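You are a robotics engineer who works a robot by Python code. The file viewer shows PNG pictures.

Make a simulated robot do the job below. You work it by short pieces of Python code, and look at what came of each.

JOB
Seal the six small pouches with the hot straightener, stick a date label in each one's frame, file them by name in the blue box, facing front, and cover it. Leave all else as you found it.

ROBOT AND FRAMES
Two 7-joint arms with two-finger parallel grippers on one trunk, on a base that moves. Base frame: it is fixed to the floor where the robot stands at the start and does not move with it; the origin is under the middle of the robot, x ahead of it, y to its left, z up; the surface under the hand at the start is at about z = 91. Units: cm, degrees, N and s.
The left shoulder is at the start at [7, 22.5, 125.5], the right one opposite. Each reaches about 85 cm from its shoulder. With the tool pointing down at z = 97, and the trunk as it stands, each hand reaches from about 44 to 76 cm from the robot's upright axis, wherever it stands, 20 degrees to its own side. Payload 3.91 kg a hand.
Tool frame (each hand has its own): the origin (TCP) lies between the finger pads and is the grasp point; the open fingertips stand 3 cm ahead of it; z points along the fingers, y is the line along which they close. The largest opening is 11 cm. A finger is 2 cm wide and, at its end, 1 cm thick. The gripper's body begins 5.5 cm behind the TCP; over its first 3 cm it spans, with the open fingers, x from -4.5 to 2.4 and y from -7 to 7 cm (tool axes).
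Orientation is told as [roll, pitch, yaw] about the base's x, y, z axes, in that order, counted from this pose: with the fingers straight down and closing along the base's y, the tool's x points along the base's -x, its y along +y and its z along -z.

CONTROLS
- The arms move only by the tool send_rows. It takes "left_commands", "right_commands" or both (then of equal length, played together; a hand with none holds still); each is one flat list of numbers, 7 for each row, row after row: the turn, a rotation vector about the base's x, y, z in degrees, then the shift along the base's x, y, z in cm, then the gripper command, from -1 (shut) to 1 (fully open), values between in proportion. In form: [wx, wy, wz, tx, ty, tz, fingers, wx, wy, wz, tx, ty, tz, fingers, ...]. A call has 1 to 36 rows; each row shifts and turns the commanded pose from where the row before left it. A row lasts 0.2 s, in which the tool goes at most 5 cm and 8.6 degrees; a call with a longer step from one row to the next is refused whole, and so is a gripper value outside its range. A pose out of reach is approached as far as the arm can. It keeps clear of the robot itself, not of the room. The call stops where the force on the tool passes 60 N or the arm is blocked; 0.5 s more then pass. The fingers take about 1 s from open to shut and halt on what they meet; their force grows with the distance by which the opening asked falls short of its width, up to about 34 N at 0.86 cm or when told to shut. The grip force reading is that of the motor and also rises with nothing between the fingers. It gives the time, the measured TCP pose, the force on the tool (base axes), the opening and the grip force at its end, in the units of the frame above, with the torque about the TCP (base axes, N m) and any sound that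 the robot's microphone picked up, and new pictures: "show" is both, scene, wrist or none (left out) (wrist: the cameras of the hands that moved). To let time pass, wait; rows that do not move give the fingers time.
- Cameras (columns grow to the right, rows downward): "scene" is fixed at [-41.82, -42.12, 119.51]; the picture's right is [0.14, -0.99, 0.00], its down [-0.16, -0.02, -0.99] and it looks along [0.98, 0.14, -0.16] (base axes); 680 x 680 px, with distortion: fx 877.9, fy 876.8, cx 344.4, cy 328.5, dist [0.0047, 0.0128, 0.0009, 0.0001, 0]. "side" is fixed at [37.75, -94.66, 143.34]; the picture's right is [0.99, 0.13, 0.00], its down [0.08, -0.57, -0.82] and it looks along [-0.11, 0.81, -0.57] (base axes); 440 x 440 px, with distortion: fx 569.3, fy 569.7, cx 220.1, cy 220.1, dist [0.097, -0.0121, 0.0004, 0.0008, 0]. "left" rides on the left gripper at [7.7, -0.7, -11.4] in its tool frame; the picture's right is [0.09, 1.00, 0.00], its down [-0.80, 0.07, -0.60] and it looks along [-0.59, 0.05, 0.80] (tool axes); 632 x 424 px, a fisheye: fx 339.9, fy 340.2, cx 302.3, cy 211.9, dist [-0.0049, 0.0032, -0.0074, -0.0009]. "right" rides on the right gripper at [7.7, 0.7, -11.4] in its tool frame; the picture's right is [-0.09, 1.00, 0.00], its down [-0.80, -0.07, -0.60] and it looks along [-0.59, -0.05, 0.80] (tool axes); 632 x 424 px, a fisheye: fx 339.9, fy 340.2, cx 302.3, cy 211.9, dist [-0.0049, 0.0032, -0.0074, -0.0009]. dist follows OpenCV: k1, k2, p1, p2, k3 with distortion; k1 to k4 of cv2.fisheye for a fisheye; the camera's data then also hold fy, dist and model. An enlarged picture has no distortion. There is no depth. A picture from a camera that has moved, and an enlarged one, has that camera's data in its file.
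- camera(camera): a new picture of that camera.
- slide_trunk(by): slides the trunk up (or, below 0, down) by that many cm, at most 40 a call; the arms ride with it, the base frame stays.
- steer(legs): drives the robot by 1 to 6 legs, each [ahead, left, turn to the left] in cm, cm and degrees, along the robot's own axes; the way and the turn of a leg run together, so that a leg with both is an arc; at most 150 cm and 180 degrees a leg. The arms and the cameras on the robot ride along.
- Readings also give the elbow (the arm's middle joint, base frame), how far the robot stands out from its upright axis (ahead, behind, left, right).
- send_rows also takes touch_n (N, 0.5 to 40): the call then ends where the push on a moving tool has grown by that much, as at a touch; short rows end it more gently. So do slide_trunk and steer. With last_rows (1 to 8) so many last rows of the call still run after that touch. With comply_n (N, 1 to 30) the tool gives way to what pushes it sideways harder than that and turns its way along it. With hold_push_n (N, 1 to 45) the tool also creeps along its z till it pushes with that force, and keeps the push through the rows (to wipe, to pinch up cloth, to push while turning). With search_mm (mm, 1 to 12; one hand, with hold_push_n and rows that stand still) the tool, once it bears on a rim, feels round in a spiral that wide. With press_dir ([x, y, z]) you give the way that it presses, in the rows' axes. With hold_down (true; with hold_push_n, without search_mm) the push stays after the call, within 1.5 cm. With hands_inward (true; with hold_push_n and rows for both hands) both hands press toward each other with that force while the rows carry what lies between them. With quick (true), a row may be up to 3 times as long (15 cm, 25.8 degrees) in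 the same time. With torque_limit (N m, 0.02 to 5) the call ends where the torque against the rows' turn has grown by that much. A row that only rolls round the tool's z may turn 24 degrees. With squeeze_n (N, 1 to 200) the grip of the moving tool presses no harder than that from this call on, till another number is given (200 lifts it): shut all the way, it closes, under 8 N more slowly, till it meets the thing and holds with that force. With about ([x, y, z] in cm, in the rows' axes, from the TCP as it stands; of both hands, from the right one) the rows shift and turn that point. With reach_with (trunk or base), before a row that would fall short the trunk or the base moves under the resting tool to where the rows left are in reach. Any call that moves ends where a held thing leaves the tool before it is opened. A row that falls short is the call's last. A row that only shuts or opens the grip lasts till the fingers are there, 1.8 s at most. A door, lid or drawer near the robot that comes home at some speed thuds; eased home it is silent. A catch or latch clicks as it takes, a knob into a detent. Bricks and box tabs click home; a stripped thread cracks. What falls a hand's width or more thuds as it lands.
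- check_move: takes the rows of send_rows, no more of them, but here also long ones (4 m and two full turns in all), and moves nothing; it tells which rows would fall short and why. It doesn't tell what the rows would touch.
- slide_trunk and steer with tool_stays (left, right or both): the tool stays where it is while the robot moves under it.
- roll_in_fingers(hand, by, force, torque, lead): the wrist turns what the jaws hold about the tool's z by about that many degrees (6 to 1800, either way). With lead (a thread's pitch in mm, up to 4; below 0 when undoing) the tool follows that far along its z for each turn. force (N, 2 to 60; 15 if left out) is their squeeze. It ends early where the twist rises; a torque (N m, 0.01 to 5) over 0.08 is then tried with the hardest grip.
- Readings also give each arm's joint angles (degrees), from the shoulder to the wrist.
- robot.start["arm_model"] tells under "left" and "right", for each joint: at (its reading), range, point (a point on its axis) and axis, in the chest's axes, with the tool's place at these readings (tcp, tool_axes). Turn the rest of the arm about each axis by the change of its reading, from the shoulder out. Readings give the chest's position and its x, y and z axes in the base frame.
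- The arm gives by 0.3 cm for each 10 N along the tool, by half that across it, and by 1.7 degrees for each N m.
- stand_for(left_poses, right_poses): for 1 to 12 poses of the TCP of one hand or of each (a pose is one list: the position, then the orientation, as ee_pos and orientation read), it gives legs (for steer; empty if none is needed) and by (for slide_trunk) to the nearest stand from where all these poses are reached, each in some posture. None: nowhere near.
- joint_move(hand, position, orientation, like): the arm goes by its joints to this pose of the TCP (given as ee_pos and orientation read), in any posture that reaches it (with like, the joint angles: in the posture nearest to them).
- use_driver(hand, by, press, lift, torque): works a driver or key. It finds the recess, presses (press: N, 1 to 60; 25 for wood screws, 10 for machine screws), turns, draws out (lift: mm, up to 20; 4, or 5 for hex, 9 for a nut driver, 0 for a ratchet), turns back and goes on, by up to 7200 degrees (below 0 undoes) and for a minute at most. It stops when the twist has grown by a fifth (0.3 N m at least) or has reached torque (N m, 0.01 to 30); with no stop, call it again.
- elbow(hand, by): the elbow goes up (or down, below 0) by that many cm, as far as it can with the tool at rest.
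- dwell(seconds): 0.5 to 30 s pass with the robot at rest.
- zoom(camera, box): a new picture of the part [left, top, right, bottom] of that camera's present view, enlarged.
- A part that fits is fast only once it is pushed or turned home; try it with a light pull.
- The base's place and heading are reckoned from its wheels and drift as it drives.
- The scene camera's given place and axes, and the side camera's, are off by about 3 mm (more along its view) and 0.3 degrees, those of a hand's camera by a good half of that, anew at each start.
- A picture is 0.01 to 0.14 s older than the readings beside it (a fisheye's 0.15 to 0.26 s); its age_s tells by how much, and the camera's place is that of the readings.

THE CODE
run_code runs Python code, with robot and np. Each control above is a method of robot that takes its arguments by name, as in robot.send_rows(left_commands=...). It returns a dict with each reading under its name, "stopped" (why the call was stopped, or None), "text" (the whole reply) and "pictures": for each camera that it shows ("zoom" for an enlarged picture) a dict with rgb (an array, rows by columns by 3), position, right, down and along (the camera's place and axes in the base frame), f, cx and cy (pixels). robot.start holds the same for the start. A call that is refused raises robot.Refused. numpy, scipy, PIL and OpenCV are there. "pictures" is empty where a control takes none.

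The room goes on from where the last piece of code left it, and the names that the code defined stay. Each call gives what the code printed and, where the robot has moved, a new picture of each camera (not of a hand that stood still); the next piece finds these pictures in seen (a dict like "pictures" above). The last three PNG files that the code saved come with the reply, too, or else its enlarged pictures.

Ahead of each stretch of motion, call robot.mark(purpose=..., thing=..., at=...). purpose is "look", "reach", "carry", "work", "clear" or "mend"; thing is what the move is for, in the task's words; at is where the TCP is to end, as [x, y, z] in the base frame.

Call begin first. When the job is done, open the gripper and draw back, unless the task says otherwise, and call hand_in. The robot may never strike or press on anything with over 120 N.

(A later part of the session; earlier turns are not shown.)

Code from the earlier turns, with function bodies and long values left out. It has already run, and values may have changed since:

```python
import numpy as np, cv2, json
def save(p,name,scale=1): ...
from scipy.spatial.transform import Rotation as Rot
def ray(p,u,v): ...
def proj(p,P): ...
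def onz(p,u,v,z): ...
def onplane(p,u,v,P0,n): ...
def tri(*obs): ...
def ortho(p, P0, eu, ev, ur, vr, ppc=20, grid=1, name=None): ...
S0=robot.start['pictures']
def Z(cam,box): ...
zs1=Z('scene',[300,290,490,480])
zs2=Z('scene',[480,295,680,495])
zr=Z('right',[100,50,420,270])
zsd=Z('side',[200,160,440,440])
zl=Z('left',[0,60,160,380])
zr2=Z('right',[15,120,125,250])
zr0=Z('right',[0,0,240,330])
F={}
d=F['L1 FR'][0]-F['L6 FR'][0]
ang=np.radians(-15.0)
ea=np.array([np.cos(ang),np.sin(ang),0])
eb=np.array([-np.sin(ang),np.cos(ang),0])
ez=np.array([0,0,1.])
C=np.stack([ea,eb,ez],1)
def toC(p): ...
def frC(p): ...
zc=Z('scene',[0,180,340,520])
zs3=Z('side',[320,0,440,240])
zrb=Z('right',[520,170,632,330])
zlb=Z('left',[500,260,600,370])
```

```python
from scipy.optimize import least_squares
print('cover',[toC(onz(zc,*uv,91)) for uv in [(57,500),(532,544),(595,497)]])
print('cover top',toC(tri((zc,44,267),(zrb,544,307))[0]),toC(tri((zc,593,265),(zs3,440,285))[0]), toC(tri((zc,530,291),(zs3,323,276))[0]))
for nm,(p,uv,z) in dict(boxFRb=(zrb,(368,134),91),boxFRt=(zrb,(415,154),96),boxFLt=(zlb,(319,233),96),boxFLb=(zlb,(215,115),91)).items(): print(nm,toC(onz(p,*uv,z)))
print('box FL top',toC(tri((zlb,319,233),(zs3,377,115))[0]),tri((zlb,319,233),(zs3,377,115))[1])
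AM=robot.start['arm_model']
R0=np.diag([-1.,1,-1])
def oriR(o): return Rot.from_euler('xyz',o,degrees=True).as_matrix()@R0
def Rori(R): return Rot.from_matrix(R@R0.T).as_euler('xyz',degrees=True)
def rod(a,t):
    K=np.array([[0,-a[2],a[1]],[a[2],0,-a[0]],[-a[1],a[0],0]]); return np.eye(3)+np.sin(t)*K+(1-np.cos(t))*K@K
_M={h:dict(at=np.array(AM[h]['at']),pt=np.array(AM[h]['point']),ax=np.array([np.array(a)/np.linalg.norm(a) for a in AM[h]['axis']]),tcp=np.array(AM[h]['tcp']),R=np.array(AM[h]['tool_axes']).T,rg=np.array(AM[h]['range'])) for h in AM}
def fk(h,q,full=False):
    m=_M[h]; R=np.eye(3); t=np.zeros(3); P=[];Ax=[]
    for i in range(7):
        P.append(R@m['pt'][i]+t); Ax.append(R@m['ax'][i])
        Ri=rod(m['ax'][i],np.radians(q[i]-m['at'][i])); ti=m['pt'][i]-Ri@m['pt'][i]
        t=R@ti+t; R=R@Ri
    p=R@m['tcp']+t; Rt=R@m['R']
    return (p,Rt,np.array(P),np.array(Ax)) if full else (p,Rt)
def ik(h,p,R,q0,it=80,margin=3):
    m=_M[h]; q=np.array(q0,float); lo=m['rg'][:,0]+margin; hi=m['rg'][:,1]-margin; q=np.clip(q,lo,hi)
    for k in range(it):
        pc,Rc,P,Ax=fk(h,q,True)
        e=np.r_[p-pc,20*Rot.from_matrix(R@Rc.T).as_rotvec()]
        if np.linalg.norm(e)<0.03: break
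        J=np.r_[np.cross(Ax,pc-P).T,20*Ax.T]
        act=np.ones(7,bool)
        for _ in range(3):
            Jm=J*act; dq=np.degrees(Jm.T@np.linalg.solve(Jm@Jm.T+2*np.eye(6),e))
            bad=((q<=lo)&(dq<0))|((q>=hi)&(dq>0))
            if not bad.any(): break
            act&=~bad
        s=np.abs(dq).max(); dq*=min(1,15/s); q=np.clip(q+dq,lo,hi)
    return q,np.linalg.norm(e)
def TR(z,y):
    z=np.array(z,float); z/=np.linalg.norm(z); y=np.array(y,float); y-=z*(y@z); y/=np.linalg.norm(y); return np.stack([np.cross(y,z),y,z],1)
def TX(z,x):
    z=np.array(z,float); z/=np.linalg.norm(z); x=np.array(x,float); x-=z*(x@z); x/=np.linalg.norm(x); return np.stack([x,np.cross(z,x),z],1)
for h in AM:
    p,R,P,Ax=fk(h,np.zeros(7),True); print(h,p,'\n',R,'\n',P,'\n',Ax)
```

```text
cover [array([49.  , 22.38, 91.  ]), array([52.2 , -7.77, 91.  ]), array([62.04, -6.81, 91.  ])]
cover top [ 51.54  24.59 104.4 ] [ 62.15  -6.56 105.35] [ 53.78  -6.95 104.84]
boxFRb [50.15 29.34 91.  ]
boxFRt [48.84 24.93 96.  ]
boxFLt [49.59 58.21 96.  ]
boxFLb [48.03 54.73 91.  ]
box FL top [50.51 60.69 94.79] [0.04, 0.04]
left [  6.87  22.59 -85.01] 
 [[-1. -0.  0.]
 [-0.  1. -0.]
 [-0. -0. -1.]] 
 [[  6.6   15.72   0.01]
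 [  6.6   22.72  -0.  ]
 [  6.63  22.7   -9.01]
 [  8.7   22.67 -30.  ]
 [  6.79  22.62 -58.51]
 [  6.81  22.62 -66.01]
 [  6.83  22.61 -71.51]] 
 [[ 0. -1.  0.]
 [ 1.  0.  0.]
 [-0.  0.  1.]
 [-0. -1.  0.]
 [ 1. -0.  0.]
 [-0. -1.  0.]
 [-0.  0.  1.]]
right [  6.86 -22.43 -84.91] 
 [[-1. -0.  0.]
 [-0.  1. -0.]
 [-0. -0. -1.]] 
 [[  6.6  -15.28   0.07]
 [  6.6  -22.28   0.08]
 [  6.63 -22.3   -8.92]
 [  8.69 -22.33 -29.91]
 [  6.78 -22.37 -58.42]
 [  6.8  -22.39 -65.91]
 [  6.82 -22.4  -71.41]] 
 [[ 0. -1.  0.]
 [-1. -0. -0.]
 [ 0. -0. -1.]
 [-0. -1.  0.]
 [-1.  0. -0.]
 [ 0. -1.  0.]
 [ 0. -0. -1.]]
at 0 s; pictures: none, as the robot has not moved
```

```python
A_=np.array([1.,0,0]);B_=np.array([0,1.,0]);Z_=np.array([0,0,1.])
RG1=TX(A_,Z_); RLY=TX(-Z_,B_); RLB=TX(A_,B_)
keyR=dict(rice=([52.5,-19.3,100.5],RG1),beans=([52.5,-42,100.5],RG1),beansPre=([45,-42,100.5],RG1),flour=([61.5,-19.3,100.5],RG1),salt=([61.5,-42,100.5],RG1),
 lie=([59.8,-62,94.6],RLY),liePre=([59.8,-68,96],RLY),lab1=([43.2,-18.2,94.75],RLB),lab1pre=([39,-18.2,94.75],RLB),lab6=([43.2,-43.2,94.75],RLB),lab6pre=([39,-43.2,94.75],RLB))
keyL=dict(f1=([53,34.7,107],TX(-Z_,B_)),f6=([57.5,55.2,107],TX(-Z_,B_)),f6b=([57.5,55.2,107],TX(-Z_,-B_)),cov=([57,8,109],TX(-Z_,B_)),covup=([55.3,45,127],TX(-Z_,B_)))
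rng=np.random.default_rng(0)
def sols(h,p,R,st,n=10):
    A0,B0,hd,H=st; Rb=rod(Z_,np.radians(hd)); pc=Rb.T@(np.array(p,float)-[A0,B0,H]); Rc=Rb.T@R
    out=[]; rg=_M[h]['rg']
    for i in range(n):
        q0=np.array([rng.uniform(-20,100),rng.uniform(0,100),rng.uniform(-70,70),rng.uniform(30,120),0,0,rng.uniform(-120,120)])
        q,e=ik(h,pc,Rc,q0,it=50)
        if e<0.1: out.append((min((q-rg[:,0]).min(),(rg[:,1]-q).min()),q))
    return sorted(out,key=lambda x:-x[0])
import time
t0=time.time()
for st in [(0,-5,0,125),(5,-5,0,125),(10,-5,0,125),(5,-8,0,132),(10,-8,0,132),(0,-15,0,125),(-8,-20,0,125)]:
    r={k:sols('right',*v,st,6) for k,v in keyR.items()}; r.update({k:sols('left',*v,st,6) for k,v in keyL.items()})
    print(st,{k:(round(v[0][0]) if v else None) for k,v in r.items()})
print(time.time()-t0)
```

```text
(0, -5, 0, 125) {'rice': 5, 'beans': 30, 'beansPre': 17, 'flour': 29, 'salt': 46, 'lie': 13, 'liePre': None, 'lab1': 23, 'lab1pre': 9, 'lab6': 11, 'lab6pre': 11, 'f1': 3, 'f6': 6, 'f6b': 11, 'cov': 3, 'covup': None}
(5, -5, 0, 125) {'rice': 8, 'beans': 22, 'beansPre': 7, 'flour': 18, 'salt': 38, 'lie': 12, 'liePre': 17, 'lab1': 16, 'lab1pre': 3, 'lab6': 10, 'lab6pre': 5, 'f1': 13, 'f6': 10, 'f6b': 3, 'cov': 3, 'covup': None}
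(10, -5, 0, 125) {'rice': 6, 'beans': 14, 'beansPre': 11, 'flour': 12, 'salt': 31, 'lie': 4, 'liePre': 9, 'lab1': 17, 'lab1pre': None, 'lab6': 5, 'lab6pre': 9, 'f1': 13, 'f6': 12, 'f6b': 3, 'cov': 3, 'covup': 4}
(5, -8, 0, 132) {'rice': 6, 'beans': 34, 'beansPre': 12, 'flour': 14, 'salt': 43, 'lie': 19, 'liePre': 26, 'lab1': 33, 'lab1pre': 25, 'lab6': 19, 'lab6pre': 12, 'f1': 12, 'f6': 14, 'f6b': 8, 'cov': 4, 'covup': None}
(10, -8, 0, 132) {'rice': 3, 'beans': 19, 'beansPre': 7, 'flour': 15, 'salt': 32, 'lie': 12, 'liePre': 19, 'lab1': 30, 'lab1pre': 7, 'lab6': 14, 'lab6pre': 11, 'f1': 4, 'f6': 8, 'f6b': 12, 'cov': 4, 'covup': 4}
(0, -15, 0, 125) {'rice': 3, 'beans': 27, 'beansPre': 16, 'flour': 14, 'salt': 39, 'lie': 10, 'liePre': 17, 'lab1': 20, 'lab1pre': 28, 'lab6': 21, 'lab6pre': 18, 'f1': 11, 'f6': None, 'f6b': None, 'cov': 3, 'covup': None}
(-8, -20, 0, 125) {'rice': 15, 'beans': 35, 'beansPre': 26, 'flour': 32, 'salt': 40, 'lie': None, 'liePre': None, 'lab1': 24, 'lab1pre': 25, 'lab6': 33, 'lab6pre': 27, 'f1': None, 'f6': None, 'f6b': None, 'cov': 3, 'covup': None}
22.86246609687805
at 0 s; pictures: none, as the robot has not moved
```

```python
def cross(a,b): return np.stack([a[...,1]*b[...,2]-a[...,2]*b[...,1],a[...,2]*b[...,0]-a[...,0]*b[...,2],a[...,0]*b[...,1]-a[...,1]*b[...,0]],-1)
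def rv(R):
    v=np.array([R[2,1]-R[1,2],R[0,2]-R[2,0],R[1,0]-R[0,1]])/2; s=np.linalg.norm(v); c=(np.trace(R)-1)/2
    if s<1e-6: return v if c>0 else Rot.from_matrix(R).as_rotvec()
    return v/s*np.arctan2(s,c)
def ik2(h,p,R,q0,it=60,ns=1.0):
    rg=_M[h]['rg']; lo=rg[:,0]+1; hi=rg[:,1]-1; q=np.clip(np.array(q0,float),lo,hi)
    for k in range(it):
        pc,Rc,P,Ax=fk(h,q,True)
        e=np.r_[p-pc,20*rv(R@Rc.T)]
        J=np.r_[cross(Ax,pc-P).T,20*Ax.T]
        g=np.exp(-(q-rg[:,0])/15)-np.exp(-(rg[:,1]-q)/15)
        act=np.ones(7,bool)
        for _ in range(3):
            Jm=J*act; Jp=Jm.T@np.linalg.inv(Jm@Jm.T+1*np.eye(6)); dq=np.degrees(Jp@e)
            if k<it-4: dq+=ns*(np.eye(7)*act-Jp@Jm)@g*act*12
            bad=((q<=lo)&(dq<0))|((q>=hi)&(dq>0))
            if not bad.any(): break
            act&=~bad
        s=np.abs(dq).max()
        if s<0.03 : break
        dq*=min(1,15/s); q=np.clip(q+dq,lo,hi)
    return q,np.linalg.norm(e)
def marg(h,q): rg=_M[h]['rg']; return min((q-rg[:,0]).min(),(rg[:,1]-q).min())
def toChest(p,R,st):
    A0,B0,hd,H=st; Rb=rod(Z_,np.radians(hd)); return Rb.T@(np.array(p,float)-[A0,B0,H]),Rb.T@R
def best(h,p,R,st,seeds=None):
    pc,Rc=toChest(p,R,st); out=[]
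    for q0 in seeds or [[10,70,0,90,0,0,s] for s in (-120,0,120)]+[[30,20,0,90,0,0,s] for s in (-120,120)]:
        q,e=ik2(h,pc,Rc,q0)
        if e<0.3 and not any(np.abs(q-o).max()<15 for o in out): out.append(q)
    return [(round(marg(h,q)),q.round().astype(int).tolist()) for q in sorted(out,key=lambda q:-marg(h,q))]
keyR['lab1']=([43.2,-18.2,94.75],TX(A_,-B_));keyR['lab1pre']=([39,-18.2,94.75],TX(A_,-B_));keyR['lab6']=([43.2,-43.2,94.75],TX(A_,-B_));keyR['lab6pre']=([39,-43.2,94.75],TX(A_,-B_))
keyR['ricePre']=([45,-19.3,100.5],RG1)
keyL['f1b']=([53,34.7,107],TX(-Z_,-B_))
for st in [(4,-5,0,128),(4,-5,0,138)]:
    print(st)
    for k,v in keyR.items(): print(' R',k,best('right',*v,st))
    for k,v in keyL.items(): print(' L',k,best('left',*v,st))
```

```text
(4, -5, 0, 128)
 R rice [(8, [6, 39, -63, 116, 64, -17, -164]), (5, [-30, -8, -12, 120, 6, -1, 167])]
 R beans [(31, [-27, 70, -24, 113, 49, -7, -125]), (29, [-35, 56, -7, 115, 35, -1, -133])]
 R beansPre [(14, [-52, 32, 15, 124, 14, 10, -146]), (10, [-56, 46, 8, 123, 31, 7, -139])]
 R flour [(21, [22, 37, -67, 102, 57, -25, -151]), (6, [-12, -13, -6, 107, 3, -5, 166])]
 R salt [(43, [-8, 56, -23, 101, 30, -6, -129]), (3, [11, -18, 52, 99, -50, -16, 169])]
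 R lie [(22, [52, 33, 26, 33, -52, -93, 101]), (17, [46, 26, 19, 46, 22, -98, 36])]
 R liePre [(24, [58, 34, 19, 26, 5, -90, 46]), (23, [58, 36, 20, 25, -11, -90, 60])]
 R lab1 [(27, [-31, 23, -40, 117, 46, 10, -85])]
 R lab1pre [(24, [-36, 26, -43, 120, 50, 15, -85])]
 R lab6 [(20, [-46, 13, 22, 115, -7, 20, -68]), (19, [-47, 62, -18, 111, 56, 9, -38]), (15, [-51, 34, 8, 114, 21, 18, -54])]
 R lab6pre [(16, [-50, 4, 29, 117, -17, 24, -72]), (11, [-55, 14, 21, 117, -2, 25, -65]), (6, [-60, 52, -5, 115, 49, 17, -43])]
 R ricePre [(4, [-45, -3, -16, 129, 10, 7, 168]), (1, [-7, 41, -64, 125, 70, -7, -171])]
 L f1 [(13, [-39, 134, 21, 94, -60, 31, 36]), (13, [127, -10, 131, 95, 54, 34, 97])]
 L f6 [(9, [114, 31, 138, 43, 56, 57, 97]), (5, [-56, 142, -5, 53, -33, 61, 26]), (1, [51, 31, 27, 56, -10, -114, -121]), (1, [104, 40, -146, 22, -82, 47, -20])]
 L f6b [(2, [-54, 145, -14, 56, -16, 62, -141]), (1, [50, 32, 22, 57, 3, -114, 49]), (1, [103, 39, -146, 21, -82, 48, 160])]
 L cov []
 L covup [(11, [145, 14, 136, 65, 57, 73, 103])]
 L f1b [(11, [-38, 136, 18, 95, -58, 32, -143]), (5, [127, 57, -133, 90, -79, 19, -153])]
(4, -5, 0, 138)
 R rice [(17, [0, 31, -60, 97, 60, -4, -155]), (6, [-27, -13, -3, 102, -3, 14, 166])]
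 R beans [(39, [-22, 49, -23, 96, 39, 10, -133]), (5, [-6, -16, 51, 94, -53, 3, 167])]
 R beansPre [(27, [-39, 48, -17, 103, 44, 15, -135]), (1, [-17, -18, 53, 102, -57, 10, 171])]
 R flour [(26, [15, 28, -63, 84, 55, -10, -146]), (8, [-10, -15, 2, 89, -5, 10, 164])]
 R salt [(41, [-2, 45, -32, 83, 33, 7, -131]), (10, [8, -13, 52, 80, -49, -2, 160])]
 R lie [(26, [47, 26, 24, 28, 8, -80, 47]), (25, [47, 29, 22, 27, -13, -80, 67])]
 R liePre []
 R lab1 [(38, [-28, 15, -36, 96, 42, 23, -77])]
 R lab1pre [(32, [-34, 16, -37, 98, 44, 26, -78])]
 R lab6 [(30, [-36, 38, -13, 92, 37, 27, -47]), (27, [-39, 21, 7, 94, 9, 32, -64])]
 R lab6pre [(22, [-44, 36, -10, 94, 38, 30, -48]), (21, [-45, 17, 11, 97, 5, 36, -67])]
 R ricePre [(12, [-13, 32, -58, 105, 63, 4, -160]), (6, [-41, -11, -6, 110, -3, 20, 166])]
 L f1 [(13, [-53, 134, 21, 92, -49, 23, 39]), (13, [112, -10, 130, 92, 53, 21, 100])]
 L f6 [(14, [48, 32, 34, 43, -43, -101, -93]), (7, [98, 33, 140, 34, 58, 47, 102]), (7, [93, 42, -140, 24, -68, 44, -10])]
 L f6b [(13, [44, 29, 22, 50, 17, -102, 38]), (7, [90, 40, -136, 18, -72, 43, 165])]
 L cov []
 L covup [(18, [134, 9, 129, 73, 58, 54, 98]), (4, [-35, 143, 8, 71, -65, 51, 15])]
 L f1b [(13, [108, 59, -126, 88, -71, 10, -153]), (12, [-52, 135, 19, 93, -47, 24, -140])]
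at 0 s; pictures: none, as the robot has not moved
```

```python
from scipy.spatial.transform import Slerp
def Rz(d): return rod(Z_,np.radians(d))
def Ra(d): return rod(A_,np.radians(d))
def Rb(d): return rod(B_,np.radians(d))
def simpath(h,wps,st,q0,verbose=False):
    q,e=ik2(h,*toChest(*wps[0][1:],st),q0); worst=(99,None); bad=[]
    if verbose: print(wps[0][0],q.round(),round(e,1))
    for (n0,p0,Ra0),(n1,p1,Ra1) in zip(wps[:-1],wps[1:]):
        p0=np.array(p0,float);p1=np.array(p1,float); w=rv(Ra1@Ra0.T); th=np.linalg.norm(w)
        n=int(max(1,np.ceil(np.linalg.norm(p1-p0)/6),np.ceil(np.degrees(th)/15))); mm=99; ee=0
        for i in range(1,n+1):
            s=i/n; R=rod(w/max(th,1e-9),th*s)@Ra0
            q,e=ik2(h,*toChest(p0+(p1-p0)*s,R,st),q,it=14); mm=min(mm,marg(h,q)); ee=max(ee,e)
        if mm<worst[0]: worst=(round(mm),n1)
        if ee>0.4: bad.append((n1,round(ee,1)))
        if verbose: print(n1,q.round().astype(int),round(mm),round(ee,1))
    return worst,bad
def cycR(Bp,Ap,Bl):
    return [('pre',[45,Bp,101],RG1),('g1',[Ap,Bp,100.5],RG1),('up',[Ap-2,Bp,106],RG1),('out',[46,Bp-4,108],RG1),
     ('t1',[50,-52,112],Rb(45)@Ra(50)@RG1),('t2',[55,-64,104],Rz(30)@TX(-Z_,-B_)if False else TX(-Z_+0.3*A_,-B_-0.3*A_)),('t3',[58,-67,100],TX(-Z_,-A_)),
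     ('liePre',[59.8,-67,95.5],RLY),('lie',[59.8,-62,94.6],RLY),('pr0',[59.8,-56,103],RLY),('pr',[59.8,-56,97.5],RLY),('lie',[59.8,-62,94.6],RLY),('liePre',[59.8,-67,96],RLY),
     ('h0',[52,-58,116],Rb(-45)@RLY),('hand',[50,-8,118],Rz(25)@Rb(-65)@RLY),('h2',[41,-14,118],Rz(25)@Rb(-75)@RLY),('lpre',[39,Bl,94.75],RLB),('lab',[43.2,Bl,94.75],RLB),('l2',[41,Bl,104],RLB),
     ('app',[46,-12,118],Rz(25)@Rb(20)@RLB),('b1',[38,-18,116],RLB),('b2',[40,-25,108],TX(A_,-Z_)),('b3',[42,-30,104],TX(A_,-B_)),('pre',[45,Bp,101],RG1)]
def cycL(As,Bs,tilt=0):
    Rh=Rz(25)@Rb(-65)@TX(-B_,A_); Rf=Ra(tilt)@TX(-Z_,-B_)
    return [('pre',[45,6,118],Rh),('hand',[47,-1,118],Rh),('app',[48,-1,116],Rz(25)@Ra(15)@TX(-B_,A_)),('m1',[46,20,118],TX(A_-Z_*1.0-0.2*B_,Z_+A_-B_*1.5)),('m2',[46,Bs,113],Rb(-20)@Rf),('over',[As,Bs,112],Rf),('in',[As,Bs,107],Rf),('up',[As,Bs,113],Rf)]
for st in [(4,-5,0,138),(6,-8,0,138),(6,-8,0,143),(2,-10,0,134)]:
    print(st)
    for a in [(-19.3,52.5,-18.2),(-42,61.5,-43.2)]: print('  R',a,simpath('right',cycR(*a),st,[0,40,-40,96,50,0,-145]))
    for a in [(53,34.7,0),(57.5,55.2,0),(53,34.7,25),(57.5,55.2,25)]: print('  L',a,simpath('left',cycL(*a),st,[20,60,-20,96,0,0,60]))
st=(6,-8,0,140)
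simpath('right',cycR(-30.6,52.5,-30),st,[0,40,-40,96,50,0,-145],True); simpath('left',cycL(53,34.7),st,[20,60,-20,96,0,0,60],True)
```

```text
(4, -5, 0, 138)
  R (-19.3, 52.5, -18.2) ((1, 'liePre'), [('liePre', np.float64(1.6)), ('liePre', np.float64(1.4)), ('h2', np.float64(2.3))])
  R (-42, 61.5, -43.2) ((1, 'liePre'), [('liePre', np.float64(1.6)), ('liePre', np.float64(1.4)), ('h2', np.float64(2.3)), ('lpre', np.float64(0.6))])
  L (53, 34.7, 0) ((1, 'm1'), [('m1', np.float64(1.0))])
  L (57.5, 55.2, 0) ((1, 'm1'), [('m1', np.float64(1.0)), ('in', np.float64(1.0))])
  L (53, 34.7, 25) ((1, 'm1'), [('m1', np.float64(1.0))])
  L (57.5, 55.2, 25) ((1, 'm1'), [('m1', np.float64(1.0))])
(6, -8, 0, 138)
  R (-19.3, 52.5, -18.2) ((1, 'liePre'), [('liePre', np.float64(2.2)), ('pr0', np.float64(0.9)), ('hand', np.float64(25.5)), ('h2', np.float64(26.5)), ('lpre', np.float64(23.8)), ('lab', np.float64(9.4)), ('l2', np.float64(16.9)), ('app', np.float64(27.2)), ('b1', np.float64(26.3)), ('b2', np.float64(22.2)), ('b3', np.float64(17.2)), ('pre', np.float64(33.5))])
  R (-42, 61.5, -43.2) ((1, 'liePre'), [('liePre', np.float64(2.2)), ('pr0', np.float64(0.9)), ('hand', np.float64(25.5)), ('h2', np.float64(26.5)), ('lpre', np.float64(22.0)), ('lab', np.float64(2.8)), ('l2', np.float64(4.3)), ('app', np.float64(25.4)), ('b1', np.float64(25.6)), ('b2', np.float64(22.2)), ('b3', np.float64(17.2)), ('pre', np.float64(25.0))])
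  L (53, 34.7, 0) ((1, 'm1'), [('m1', np.float64(1.3))])
  L (57.5, 55.2, 0) ((1, 'm1'), [('m1', np.float64(1.3)), ('in', np.float64(1.0))])
  L (53, 34.7, 25) ((1, 'm1'), [('m1', np.float64(1.3))])
  L (57.5, 55.2, 25) ((1, 'm1'), [('m1', np.float64(1.3))])
(6, -8, 0, 143)
  R (-19.3, 52.5, -18.2) ((1, 'hand'), [('hand', np.float64(3.7))])
  R (-42, 61.5, -43.2) ((1, 'hand'), [('hand', np.float64(3.7))])
  L (53, 34.7, 0) ((1, 'm1'), [('m1', np.float64(0.6))])
  L (57.5, 55.2, 0) ((1, 'm1'), [('m1', np.float64(0.6)), ('over', np.float64(1.0)), ('in', np.float64(3.5)), ('up', np.float64(0.5))])
  L (53, 34.7, 25) ((1, 'm1'), [('m1', np.float64(0.6))])
  L (57.5, 55.2, 25) ((1, 'm1'), [('m1', np.float64(0.6)), ('in', np.float64(2.4))])
(2, -10, 0, 134)
  R (-19.3, 52.5, -18.2) ((1, 'out'), [('liePre', np.float64(3.5)), ('lie', np.float64(0.7)), ('pr0', np.float64(1.6)), ('pr', np.float64(0.8)), ('lie', np.float64(0.7)), ('liePre', np.float64(3.3)), ('h0', np.float64(15.2)), ('hand', np.float64(26.1)), ('h2', np.float64(34.4)), ('lpre', np.float64(40.5)), ('lab', np.float64(15.0))])
  R (-42, 61.5, -43.2) ((1, 'liePre'), [('liePre', np.float64(3.5)), ('lie', np.float64(0.7)), ('pr0', np.float64(1.6)), ('pr', np.float64(0.8)), ('lie', np.float64(0.7)), ('liePre', np.float64(3.3)), ('h0', np.float64(15.2)), ('hand', np.float64(26.1)), ('h2', np.float64(34.4)), ('lpre', np.float64(38.2))])
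  L (53, 34.7, 0) ((4, 'm1'), [])
  L (57.5, 55.2, 0) ((1, 'over'), [('over', np.float64(1.2)), ('in', np.float64(2.6)), ('up', np.float64(0.9))])
  L (53, 34.7, 25) ((1, 'm2'), [])
  L (57.5, 55.2, 25) ((1, 'over'), [('in', np.float64(1.0))])
pre [ -24.   41.  -46.  106.   59.   10. -151.] 0.0
g1 [ -12   38  -46   98   52    4 -148] 23 0.0
up [ -16   45  -46  112   56   -1 -152] 20 0.0
out [ -27   56  -42  119   61    1 -148] 22 0.0
t1 [ -2 119 -44 123   5 -13 -20] 14 0.0
t2 [ 29  71 -29  69 -69 -12   0] 15 0.0
t3 [ 73  39 -80   3 -76   0  52] 1 1.1
liePre [  69   31 -127    3  -57   44  171] 1 3.1
lie [  70   33 -118   11  -61   33  171] 1 0.2
pr0 [ 75  32 -58   3 -83 -24 147] 1 2.4
pr [ 60  46 -59  37 -78 -19 164] 6 0.0
lie [ 54  37 -10  13 -59 -56 118] 9 0.0
liePre [ 49  35  18  19 -30 -74  81] 17 0.0
h0 [  53  -14   87  112  -47 -102   50] 9 0.0
hand [  76  -22  146   71  -83 -114   28] 1 24.7
h2 [  88  -22  146  115  -33 -114  -26] 1 25.9
lpre [  62  -22  146  101   57 -114 -115] 1 21.7
lab [  64  -21  146   97   61 -114 -120] 1 4.7
l2 [  76  -22  146  114   49 -114 -103] 1 8.3
app [  82  -22  146   89  -83 -114   26] 1 24.6
b1 [  90  -22  146  127   35 -114  -85] 1 25.0
b2 [  80  -22  146  118   31 -114 -171] 1 21.7
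b3 [  81  -22  146  117  -56 -107 -171] 1 17.2
pre [  70  -22  146  107  -83  -81 -171] 1 29.0
pre [  9.  85. -54. 126.  17.  31. -99.] 0.0
hand [  15   70  -54  125    5   20 -105] 18 0.0
app [ 18  69 -48 127 -13   8 -37] 17 0.0
m1 [ 151  123 -146  143  -67  -29 -121] 1 0.9
m2 [  89   98  -93  120  -68   -9 -160] 4 0.0
over [ 109   67 -119   90  -79    7 -158] 5 0.0
in [ 105   65 -123   88  -71    7 -158] 13 0.0
up [ 116   65 -126   90  -78   10 -157] 6 0.0
at 0 s; pictures: none, as the robot has not moved
```

```python
def shortR(Bp,Ap):
    return [('pre',[45,Bp,101],RG1),('g1',[Ap,Bp,100.5],RG1),('up',[Ap-1,Bp,106],RG1),('t0',[47,Bp-3,110],Rb(15)@RG1),('t1',[50,-56,108],Rz(30)@Rb(60)@RG1),
     ('liePre',[59.8,-66,96],RLY),('lie',[59.8,-62,94.6],RLY),('pr0',[59.8,-56,103],RLY),('pr',[59.8,-56,97.5],RLY)]
for H in (130,137,144):
  for A0 in (2,8):
    for B0 in (-10,-20,-30):
        st=(A0,B0,0,H); print(st,simpath('right',shortR(-19.3,52.5),st,[0,40,-40,96,50,0,-145]),simpath('right',shortR(-42,61.5),st,[0,40,-40,96,50,0,-145]))
r=robot.check_move(right_commands=[0,0,-120,10,-10,0,1]); print(r['text'])
r=robot.check_move(right_commands=[0,0,160,10,0,0,1, 0,-80,0,0,0,0,1]); print(r['text'],r.keys())
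```

```text
(2, -10, 0, 130) ((1, 'up'), [('t0', np.float64(1.4)), ('liePre', np.float64(1.0))]) ((1, 'liePre'), [('liePre', np.float64(3.8)), ('lie', np.float64(3.2)), ('pr0', np.float64(0.8)), ('pr', np.float64(1.0))])
(2, -20, 0, 130) ((1, 'g1'), [('g1', np.float64(0.4)), ('up', np.float64(1.3)), ('t0', np.float64(4.0)), ('t1', np.float64(1.2))]) ((1, 'liePre'), [('liePre', np.float64(1.6)), ('lie', np.float64(2.0)), ('pr0', np.float64(0.5)), ('pr', np.float64(1.1))])
(2, -30, 0, 130) ((1, 'g1'), [('g1', np.float64(0.6)), ('up', np.float64(1.6)), ('t0', np.float64(5.3)), ('t1', np.float64(6.9)), ('liePre', np.float64(13.5)), ('lie', np.float64(11.7)), ('pr0', np.float64(7.0)), ('pr', np.float64(5.1))]) ((1, 't0'), [('t0', np.float64(0.5))])
(8, -10, 0, 130) ((1, 'g1'), [('up', np.float64(1.3)), ('t0', np.float64(3.4)), ('t1', np.float64(4.3))]) ((1, 't0'), [])
(8, -20, 0, 130) ((1, 'g1'), [('g1', np.float64(2.1)), ('up', np.float64(3.3)), ('t0', np.float64(6.3)), ('t1', np.float64(16.6)), ('liePre', np.float64(19.8))]) ((1, 't0'), [('t0', np.float64(2.6)), ('t1', np.float64(5.6))])
(8, -30, 0, 130) ((1, 'g1'), [('g1', np.float64(2.5)), ('up', np.float64(3.9)), ('t0', np.float64(7.9)), ('t1', np.float64(8.0)), ('liePre', np.float64(22.4)), ('lie', np.float64(20.2)), ('pr0', np.float64(18.8)), ('pr', np.float64(17.2))]) ((1, 't0'), [('t0', np.float64(2.8)), ('t1', np.float64(3.4))])
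(2, -10, 0, 137) ((1, 't0'), [('liePre', np.float64(1.3))]) ((1, 'liePre'), [('liePre', np.float64(8.0)), ('lie', np.float64(7.5)), ('pr0', np.float64(4.2)), ('pr', np.float64(4.5))])
(2, -20, 0, 137) ((1, 't0'), [('t0', np.float64(2.3))]) ((9, 'liePre'), [])
(2, -30, 0, 137) ((1, 't0'), [('t0', np.float64(3.4)), ('t1', np.float64(1.8))]) ((4, 't0'), [])
(8, -10, 0, 137) ((1, 'up'), [('t0', np.float64(1.6))]) ((1, 'liePre'), [('liePre', np.float64(4.8)), ('lie', np.float64(4.9)), ('pr0', np.float64(0.9)), ('pr', np.float64(1.2))])
(8, -20, 0, 137) ((1, 'g1'), [('up', np.float64(0.7)), ('t0', np.float64(4.2)), ('t1', np.float64(2.1))]) ((1, 'liePre'), [('liePre', np.float64(2.3)), ('lie', np.float64(2.9)), ('pr', np.float64(1.2))])
(8, -30, 0, 137) ((1, 'g1'), [('up', np.float64(0.9)), ('t0', np.float64(5.5)), ('t1', np.float64(4.2))]) ((1, 't0'), [('t0', np.float64(0.7))])
(2, -10, 0, 144) ((1, 'liePre'), [('liePre', np.float64(2.8)), ('lie', np.float64(1.6))]) ((1, 'liePre'), [('liePre', np.float64(2.8)), ('lie', np.float64(1.6))])
(2, -20, 0, 144) ((1, 't0'), []) ((7, 'liePre'), [])
(2, -30, 0, 144) ((1, 't0'), [('t0', np.float64(0.7))]) ((12, 't0'), [])
(8, -10, 0, 144) ((1, 't0'), []) ((1, 'liePre'), [('liePre', np.float64(9.5)), ('lie', np.float64(10.3)), ('pr0', np.float64(5.9)), ('pr', np.float64(6.4))])
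(8, -20, 0, 144) ((1, 't0'), [('t0', np.float64(1.7))]) ((7, 'liePre'), [])
(8, -30, 0, 144) ((1, 't0'), [('t0', np.float64(2.6)), ('t1', np.float64(1.9))]) ((5, 't0'), [])
right hand would fall short: row 1 (row 1: joint 5, 7 at its end (1 is at the shoulder); short by 7.3 cm and 62.0 degrees; another posture of the arm reaches the last pose; with reach_with the robot looks for a place from which the rows are in reach)
every row is in reach dict_keys(['stopped', 'text', 'every row is in reach', 'pictures'])
at 0 s; pictures: scene, side
```

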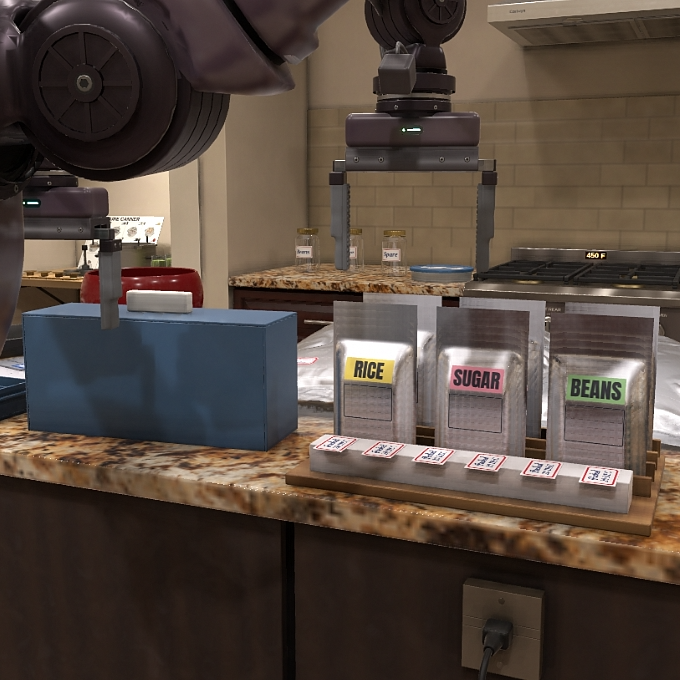

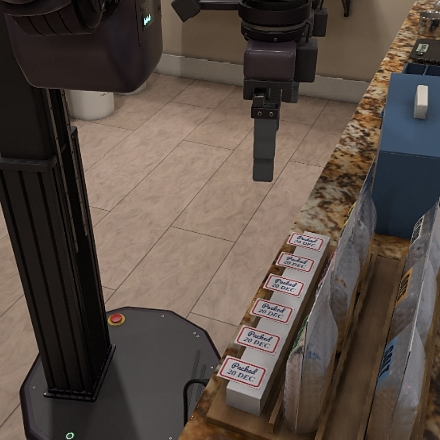

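```python
LAST=dict(robot.start)
def upd(r):
    for k,v in r.items():
        if k not in('pictures',): LAST[k]=v
    return r
def pose(h):  # counter axes (odometry)
    return toC(LAST[h+'_ee_pos']), C.T@oriR(LAST[h+'_orientation'])
def mark(purpose,thing,at): robot.mark(purpose=purpose,thing=thing,at=[float(x) for x in frC(at)])
mark('reach','BEANS pouch',[37,-57.2,115.7])
r=upd(robot.steer(legs=[[-0.84,-20.2,-15]])); print(r['text'])
```

```text
time: 2.4
left_ee_pos: [32.09, -31.57, 109.64]
left_orientation: [0.0, 0.1, -14.8]
left_ft_force: [0.7, 0.4, -0.1]
left_moment: [0.01, -0.03, -0.01]
left_grip_width: 11.01
left_gripper_force: 0.1
left_joint angles: [121.1, 11.1, -100.4, 108.7, -75.9, 27.5, -171.8]
left_elbow: [34.89, -2.7, 140.61]
right_ee_pos: [21.07, -64.61, 115.72]
right_orientation: [0.1, 0.1, -14.9]
right_ft_force: [0.5, 0.1, -0.2]
right_moment: [-0.01, 0.02, -0.02]
right_grip_width: 10.98
right_gripper_force: 0.0
right_joint angles: [5.2, 122.8, 10.9, 122.7, -84.0, 35.9, 126.4]
right_elbow: [-8.18, -67.69, 141.92]
trunk travel left (down, up): [-75.0, 19.0]
robot x, y, heading: [-3.53, -19.69, -14.7]
stands out: [42.0, 26.5, 32.1, 55.9]
chest position: [-3.2, -20.09, 125.42]
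chest axes: [[0.9667, -0.256, -0.0031], [0.256, 0.9667, 0.0023], [0.0024, -0.003, 1.0]]
at 2 s; pictures: scene, right, left, side
```

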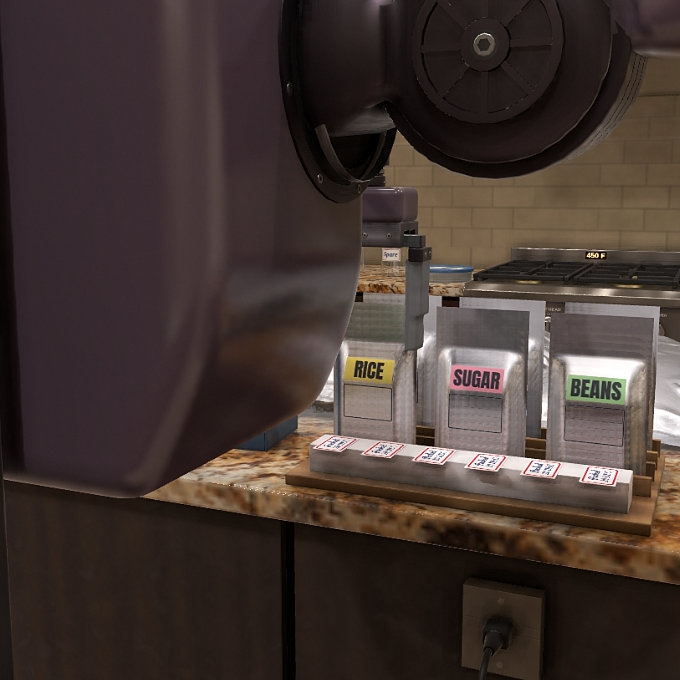

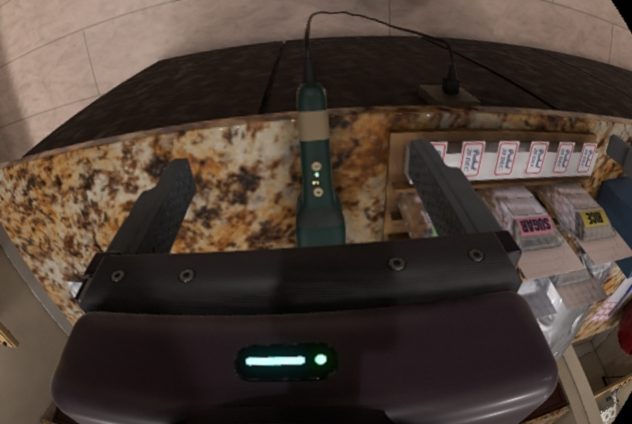

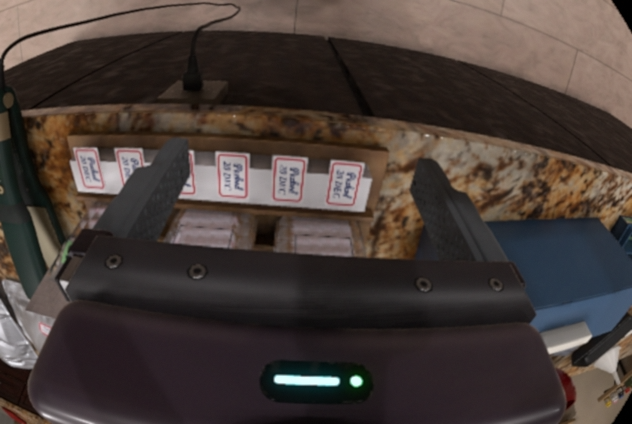

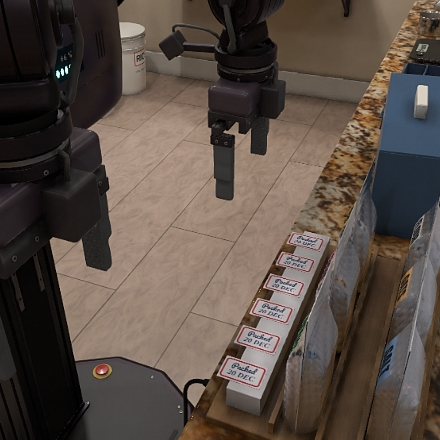

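```python
S1=dict(seen)
zR1=Z('right',[250,70,390,250]); zL1=Z('left',[0,80,110,320]); zL2=Z('left',[200,130,390,260])
def orthoC(p,z,Ar,Br,ppc=20,grid=2,name=None):
    return ortho(p,[0,0,z],-eb,ea,(-Br[1],-Br[0]),Ar,ppc=ppc,grid=grid,name=name)
```

```text
at 2 s; pictures: 030_zoom.png, 031_zoom.png, 032_zoom.png
```

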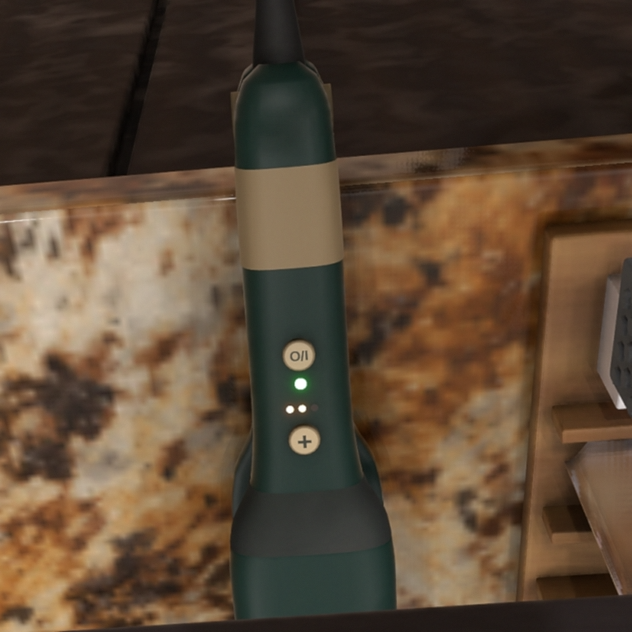

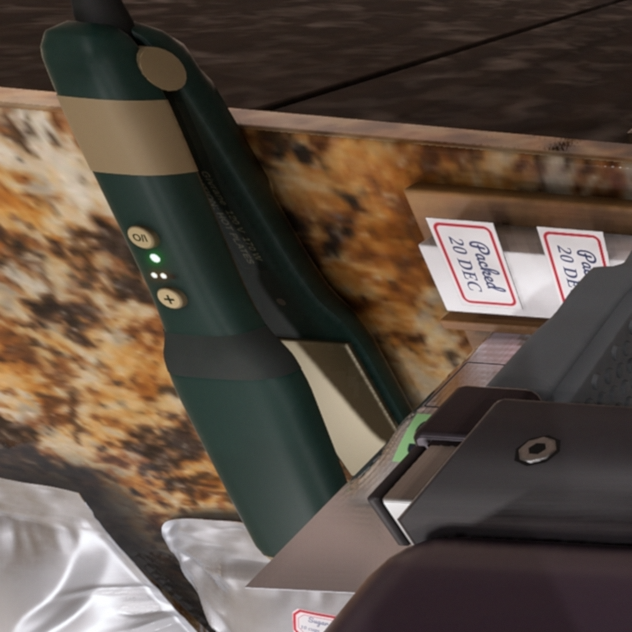

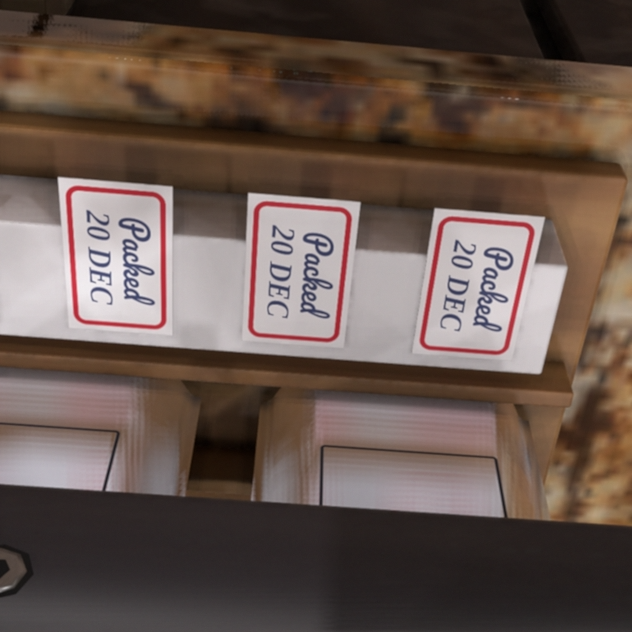

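```python
zr1b=None
def T(*o):
    X,e=tri(*o); return toC(X),e
print('IO',T((zr0,256,241),(zR1,298,355),(zL1,139,237)), T((zR1,298,355),(zL1,139,237)))
print('+',T((zr0,267,284),(zR1,304,440),(zL1,170,298)), T((zR1,304,440),(zL1,170,298)))
print('plate corner',T((zr2,399,163),(zL1,347,343)), toC(onz(zr2,399,163,92.8)), toC(onz(zL1,347,343,92.8)),toC(onz(zL1,398,428,92.8)),toC(onz(zL1,281,340,92.8)))
print('hinge disc',T((zr0,283,139),(zL1,161,68)))
for nm,uv in dict(L1FL=(545,216),L1FR=(434,208),L1BR=(413,352),L1BL=(516,361),barF=(567,264),barB=(542,373),L3FL=(173,185),L3FR=(58,178)).items(): print(nm,toC(onz(zL2,*uv,94.75)))
for nm,uv in dict(L6FR=(426,218),L6FL=(492,222),L6BL=(523,309)).items(): print(nm,toC(onz(zL1,*uv,94.75)))
print('L1FL',T((zL2,545,216),(zr,577,250)),'L1FR',T((zL2,434,208),(zr,527,242)), T((zL2,434,208),(zl,234,115)))
a=orthoC(S0['right'],91,(42,60),(-75,-45),grid=0); b=orthoC(S1['right'],91,(42,60),(-75,-45),grid=0); c=orthoC(S1['left'],91,(42,60),(-75,-45),grid=0)
save(np.vstack([a,b,c]),'a.png')
```

```text
IO (array([ 46.36, -56.42,  96.42]), [0.07, 0.1, 0.04]) (array([ 46.33, -56.4 ,  96.41]), [0.07, 0.07])
+ (array([ 49.27, -56.42,  96.92]), [0.11, 0.14, 0.05]) (array([ 49.23, -56.4 ,  96.89]), [0.09, 0.09])
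plate corner (array([ 55.06, -54.43,  92.26]), [0.07, 0.07]) [ 54.72 -54.08  92.8 ] [ 54.67 -53.8   92.8 ] [ 61.53 -53.69  92.8 ] [ 54.79 -57.53  92.8 ]
hinge disc (array([ 40.03, -55.11,  92.62]), [0.06, 0.06])
L1FL [ 45.14 -16.04  94.75]
L1FR [ 45.17 -19.11  94.75]
L1BR [ 50.   -19.06  94.75]
L1BL [ 50.05 -15.92  94.75]
barF [ 46.58 -15.11  94.75]
barB [ 50.42 -15.05  94.75]
L3FL [ 45.11 -26.2   94.75]
L3FR [ 45.18 -29.27  94.75]
L6FR [ 45.16 -44.55  94.75]
L6FL [ 45.09 -41.51  94.75]
L6BL [ 49.98 -41.48  94.75]
L1FL (array([ 45.95, -15.84,  92.83]), [0.31, 0.31]) L1FR (array([ 46.07, -19.06,  92.67]), [0.29, 0.29]) (array([ 44.82, -19.19,  95.24]), [0.08, 0.08])
at 2 s; pictures: a.png
```

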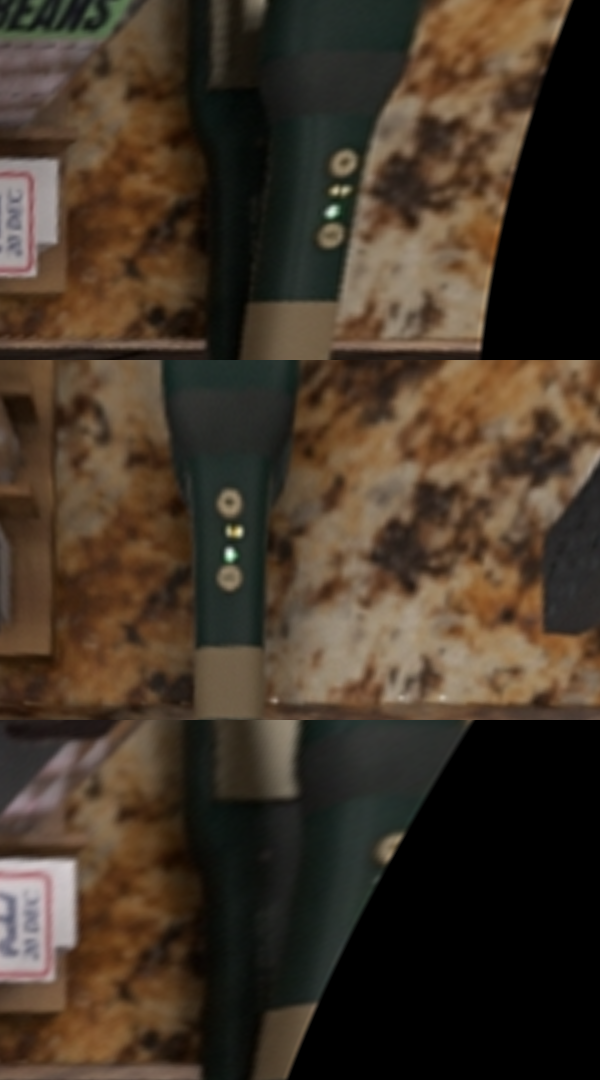

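```python
GR={'left':11.0,'right':11.0}
def W(p,R=None,g=None,v=4.2,w=8.0,hold=0): return dict(p=np.array(p,float),R=R,g=g,v=v,w=w,hold=hold)
def rows_for(h,wps,start=None,smooth=2.0,g0=None):
    p,R=start if start is not None else pose(h); g=GR[h] if g0 is None else g0
    ts=[0.];ps=[p];Rs=[R];gs=[g]
    for x in wps:
        R1=Rs[-1] if x['R'] is None else x['R']; g1=gs[-1] if x['g'] is None else x['g']
        d=max(np.linalg.norm(x['p']-ps[-1])/x['v'],np.degrees(np.linalg.norm(rv(R1@Rs[-1].T)))/x['w'],1e-3)
        ts.append(ts[-1]+d);ps.append(x['p']);Rs.append(R1);gs.append(g1)
        if x['hold']: ts.append(ts[-1]+x['hold']);ps.append(x['p']);Rs.append(R1);gs.append(g1)
    ts=np.array(ts);ps=np.array(ps); sl=Slerp(ts,Rot.from_matrix(np.array(Rs)))
    n=int(np.ceil(ts[-1]+smooth-1e-6)); k=(ts[-1]+smooth)/n
    out=[];pp=p;Rp=R
    for i in range(1,n+1):
        tt=np.clip(np.linspace(i*k-smooth,i*k,9),0,ts[-1])
        if i==n: tt[:]=ts[-1]
        pi=np.array([np.interp(tt,ts,ps[:,j]).mean() for j in range(3)]); Ri=sl(tt).mean().as_matrix()
        seg=min(np.searchsorted(ts,np.clip(i*k-smooth/2-0.5*k,1e-6,ts[-1])),len(ts)-1)
        if i==n: seg=len(ts)-1
        out.append(list(frC(np.degrees(rv(Ri@Rp.T))))+list(frC(pi-pp))+[float(np.clip(gs[seg]/5.5-1,-1,1))]); pp=pi;Rp=Ri
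    return np.array(out),gs[-1]
def brief(r,hs=('left','right')):
    s='t=%.1f stopped=%s'%(r['time'],r['stopped'])
    for h in hs:
        p,R=pose(h); s+='\n %s p=%s z=%s x=%s w=%.2f gf=%.1f F=%s M=%s q=%s'%(h[0],p,R[:,2],R[:,0],LAST[h+'_grip_width'],LAST[h+'_gripper_force'],toC(LAST[h+'_ft_force']).round(1),toC(LAST[h+'_moment']),np.round(LAST[h+'_joint angles']).astype(int))
    known=('time','left_','right_','trunk travel','robot x','stands out','chest ')
    ex=[l for l in r['text'].split('\n') if l.strip() and not l.startswith(known)]
    print(s+' H=%.1f'%LAST['chest position'][2]+('\n '+' | '.join(ex) if ex else ''))
def chk(h,wps,start=None):
    p,R=start or pose(h); cmd=[]
    for x in wps:
        R1=R if x['R'] is None else x['R']
        cmd+=list(frC(np.degrees(rv(R1@R.T))))+list(frC(x['p']-p))+[1.0]; p=x['p'];R=R1
    return robot.check_move(**{h+'_commands':[float(c) for c in cmd]})['text']
def go(right=None,left=None,smooth=2.0,delay={},quiet=False,**kw):
    rows={}
    for h,w in (('right',right),('left',left)):
        if w:
            g0=GR[h]; rows[h],GR[h]=rows_for(h,w,smooth=smooth)
            if delay.get(h): rows[h]=np.vstack([np.tile([0,0,0,0,0,0,np.clip(g0/5.5-1,-1,1)],(delay[h],1)),rows[h]])
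    n=max(len(x) for x in rows.values())
    for h in rows:
        x=rows[h]; rows[h]=np.vstack([x,np.tile([0,0,0,0,0,0,x[-1,6]],(n-len(x),1))])
    m=int(np.ceil(n/36)); step=int(np.ceil(n/m))
    for i in range(0,n,step):
        r=upd(robot.send_rows(**{h+'_commands':[float(c) for c in rows[h][i:i+step].ravel()] for h in rows},**kw))
        if r['stopped']: break
    if not quiet or r['stopped']: brief(r,list(rows))
    for h,w in (('right',right),('left',left)):
        if w and np.linalg.norm(pose(h)[0]-w[-1]['p'])>0.35: print(' !! %s off target by'%h,pose(h)[0]-w[-1]['p'])
    return r
def grip(h,w,n=1,quiet=False,**kw):
    GR[h]=w; r=upd(robot.send_rows(**{h+'_commands':[0,0,0,0,0,0,float(np.clip(w/5.5-1,-1,1))]*n},**kw))
    if not quiet or r['stopped']: brief(r,[h])
    return r
mark('reach','BEANS pouch',[37,-57.2,132.2])
r=upd(robot.slide_trunk(by=16.5)); brief(r)
def PF(yaw,tilt):  # pouch axes (u,t,n) lying face up, top toward +b turned by yaw, top raised by tilt
    return Rz(yaw)@Ra(tilt)
def RofP(P): return TX(-P[:,2],P[:,1])
def LofP(P): return TX(-P[:,1],P[:,0])
PH=PF(30,15); OH=np.array([44,-12,119.])
toG1=[W([41,-54,124],TX(-Z_+0.25*A_,-B_)),W([43,-48,112],TX(A_-0.9*Z_,Z_+A_-0.8*B_)),W([42,-42,102],RG1)]
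print(chk('right',toG1+[W([52.5,-42,100.5],RG1),W([52,-42,106]),W([50,-56,108],Rz(30)@Rb(60)@RG1),W([59.8,-66,96],RLY),W([59.8,-62,94.6]),W([59.8,-62,102]),W([59.5,-56.4,103]),W([59.5,-56.4,97.5]),W([59.8,-62,102]),W([59.8,-62,94.6]),W([59.8,-66,96]),W([54,-60,116]),W(OH+PH@[0,-7.3,1.9],RofP(PH))]))
toWait=[W([40,-12,124],TX(-Z_,-A_+B_)),W([40,-8,122],TX(-Z_-0.3*B_,B_)),W(OH+PH@[0,8,0],LofP(PH)),W(OH,LofP(PH))]
print(chk('left',toWait))
toWait2=[W([42,-12,124],TX(-Z_-0.2*B_+0.2*A_,-B_)),W(OH+PH@[0,8,0],LofP(PH)),W(OH,LofP(PH))]
print(chk('left',toWait2))
```

```text
t=5.0 stopped=None
 l p=[ 39.18 -22.35 125.97] z=[-0.  0. -1.] x=[-1. -0.  0.] w=11.01 gf=0.0 F=[0.5 0.7 0.2] M=[-0.02 -0.01  0.01] q=[ 121   11 -100  109  -76   28 -172]
 r p=[ 37.1  -57.05 132.16] z=[-0.  0. -1.] x=[-1. -0.  0.] w=10.98 gf=0.0 F=[ 1.2  0.6 -0.8] M=[0.04 0.02 0.  ] q=[  5 123  11 123 -84  36 126] H=141.8
right hand would fall short: row 3, 4, 5, 6, 7, 8, 9, 10, 11, 12, 13, 14, 15, 16 (row 3: joint 1 at its end (1 is at the shoulder); short by 9.4 cm and 41.0 degrees; another posture of the arm reaches the last pose; with reach_with the robot looks for a place from which the rows are in reach)
left hand would fall short: row 1, 2, 3, 4 (row 1: joint 3, 7 at its end (1 is at the shoulder); short by 5.3 cm and 22.0 degrees; another posture of the arm reaches the last pose; with reach_with the robot looks for a place from which the rows are in reach)
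every row is in reach
at 5 s; pictures: scene, right, left, side
```

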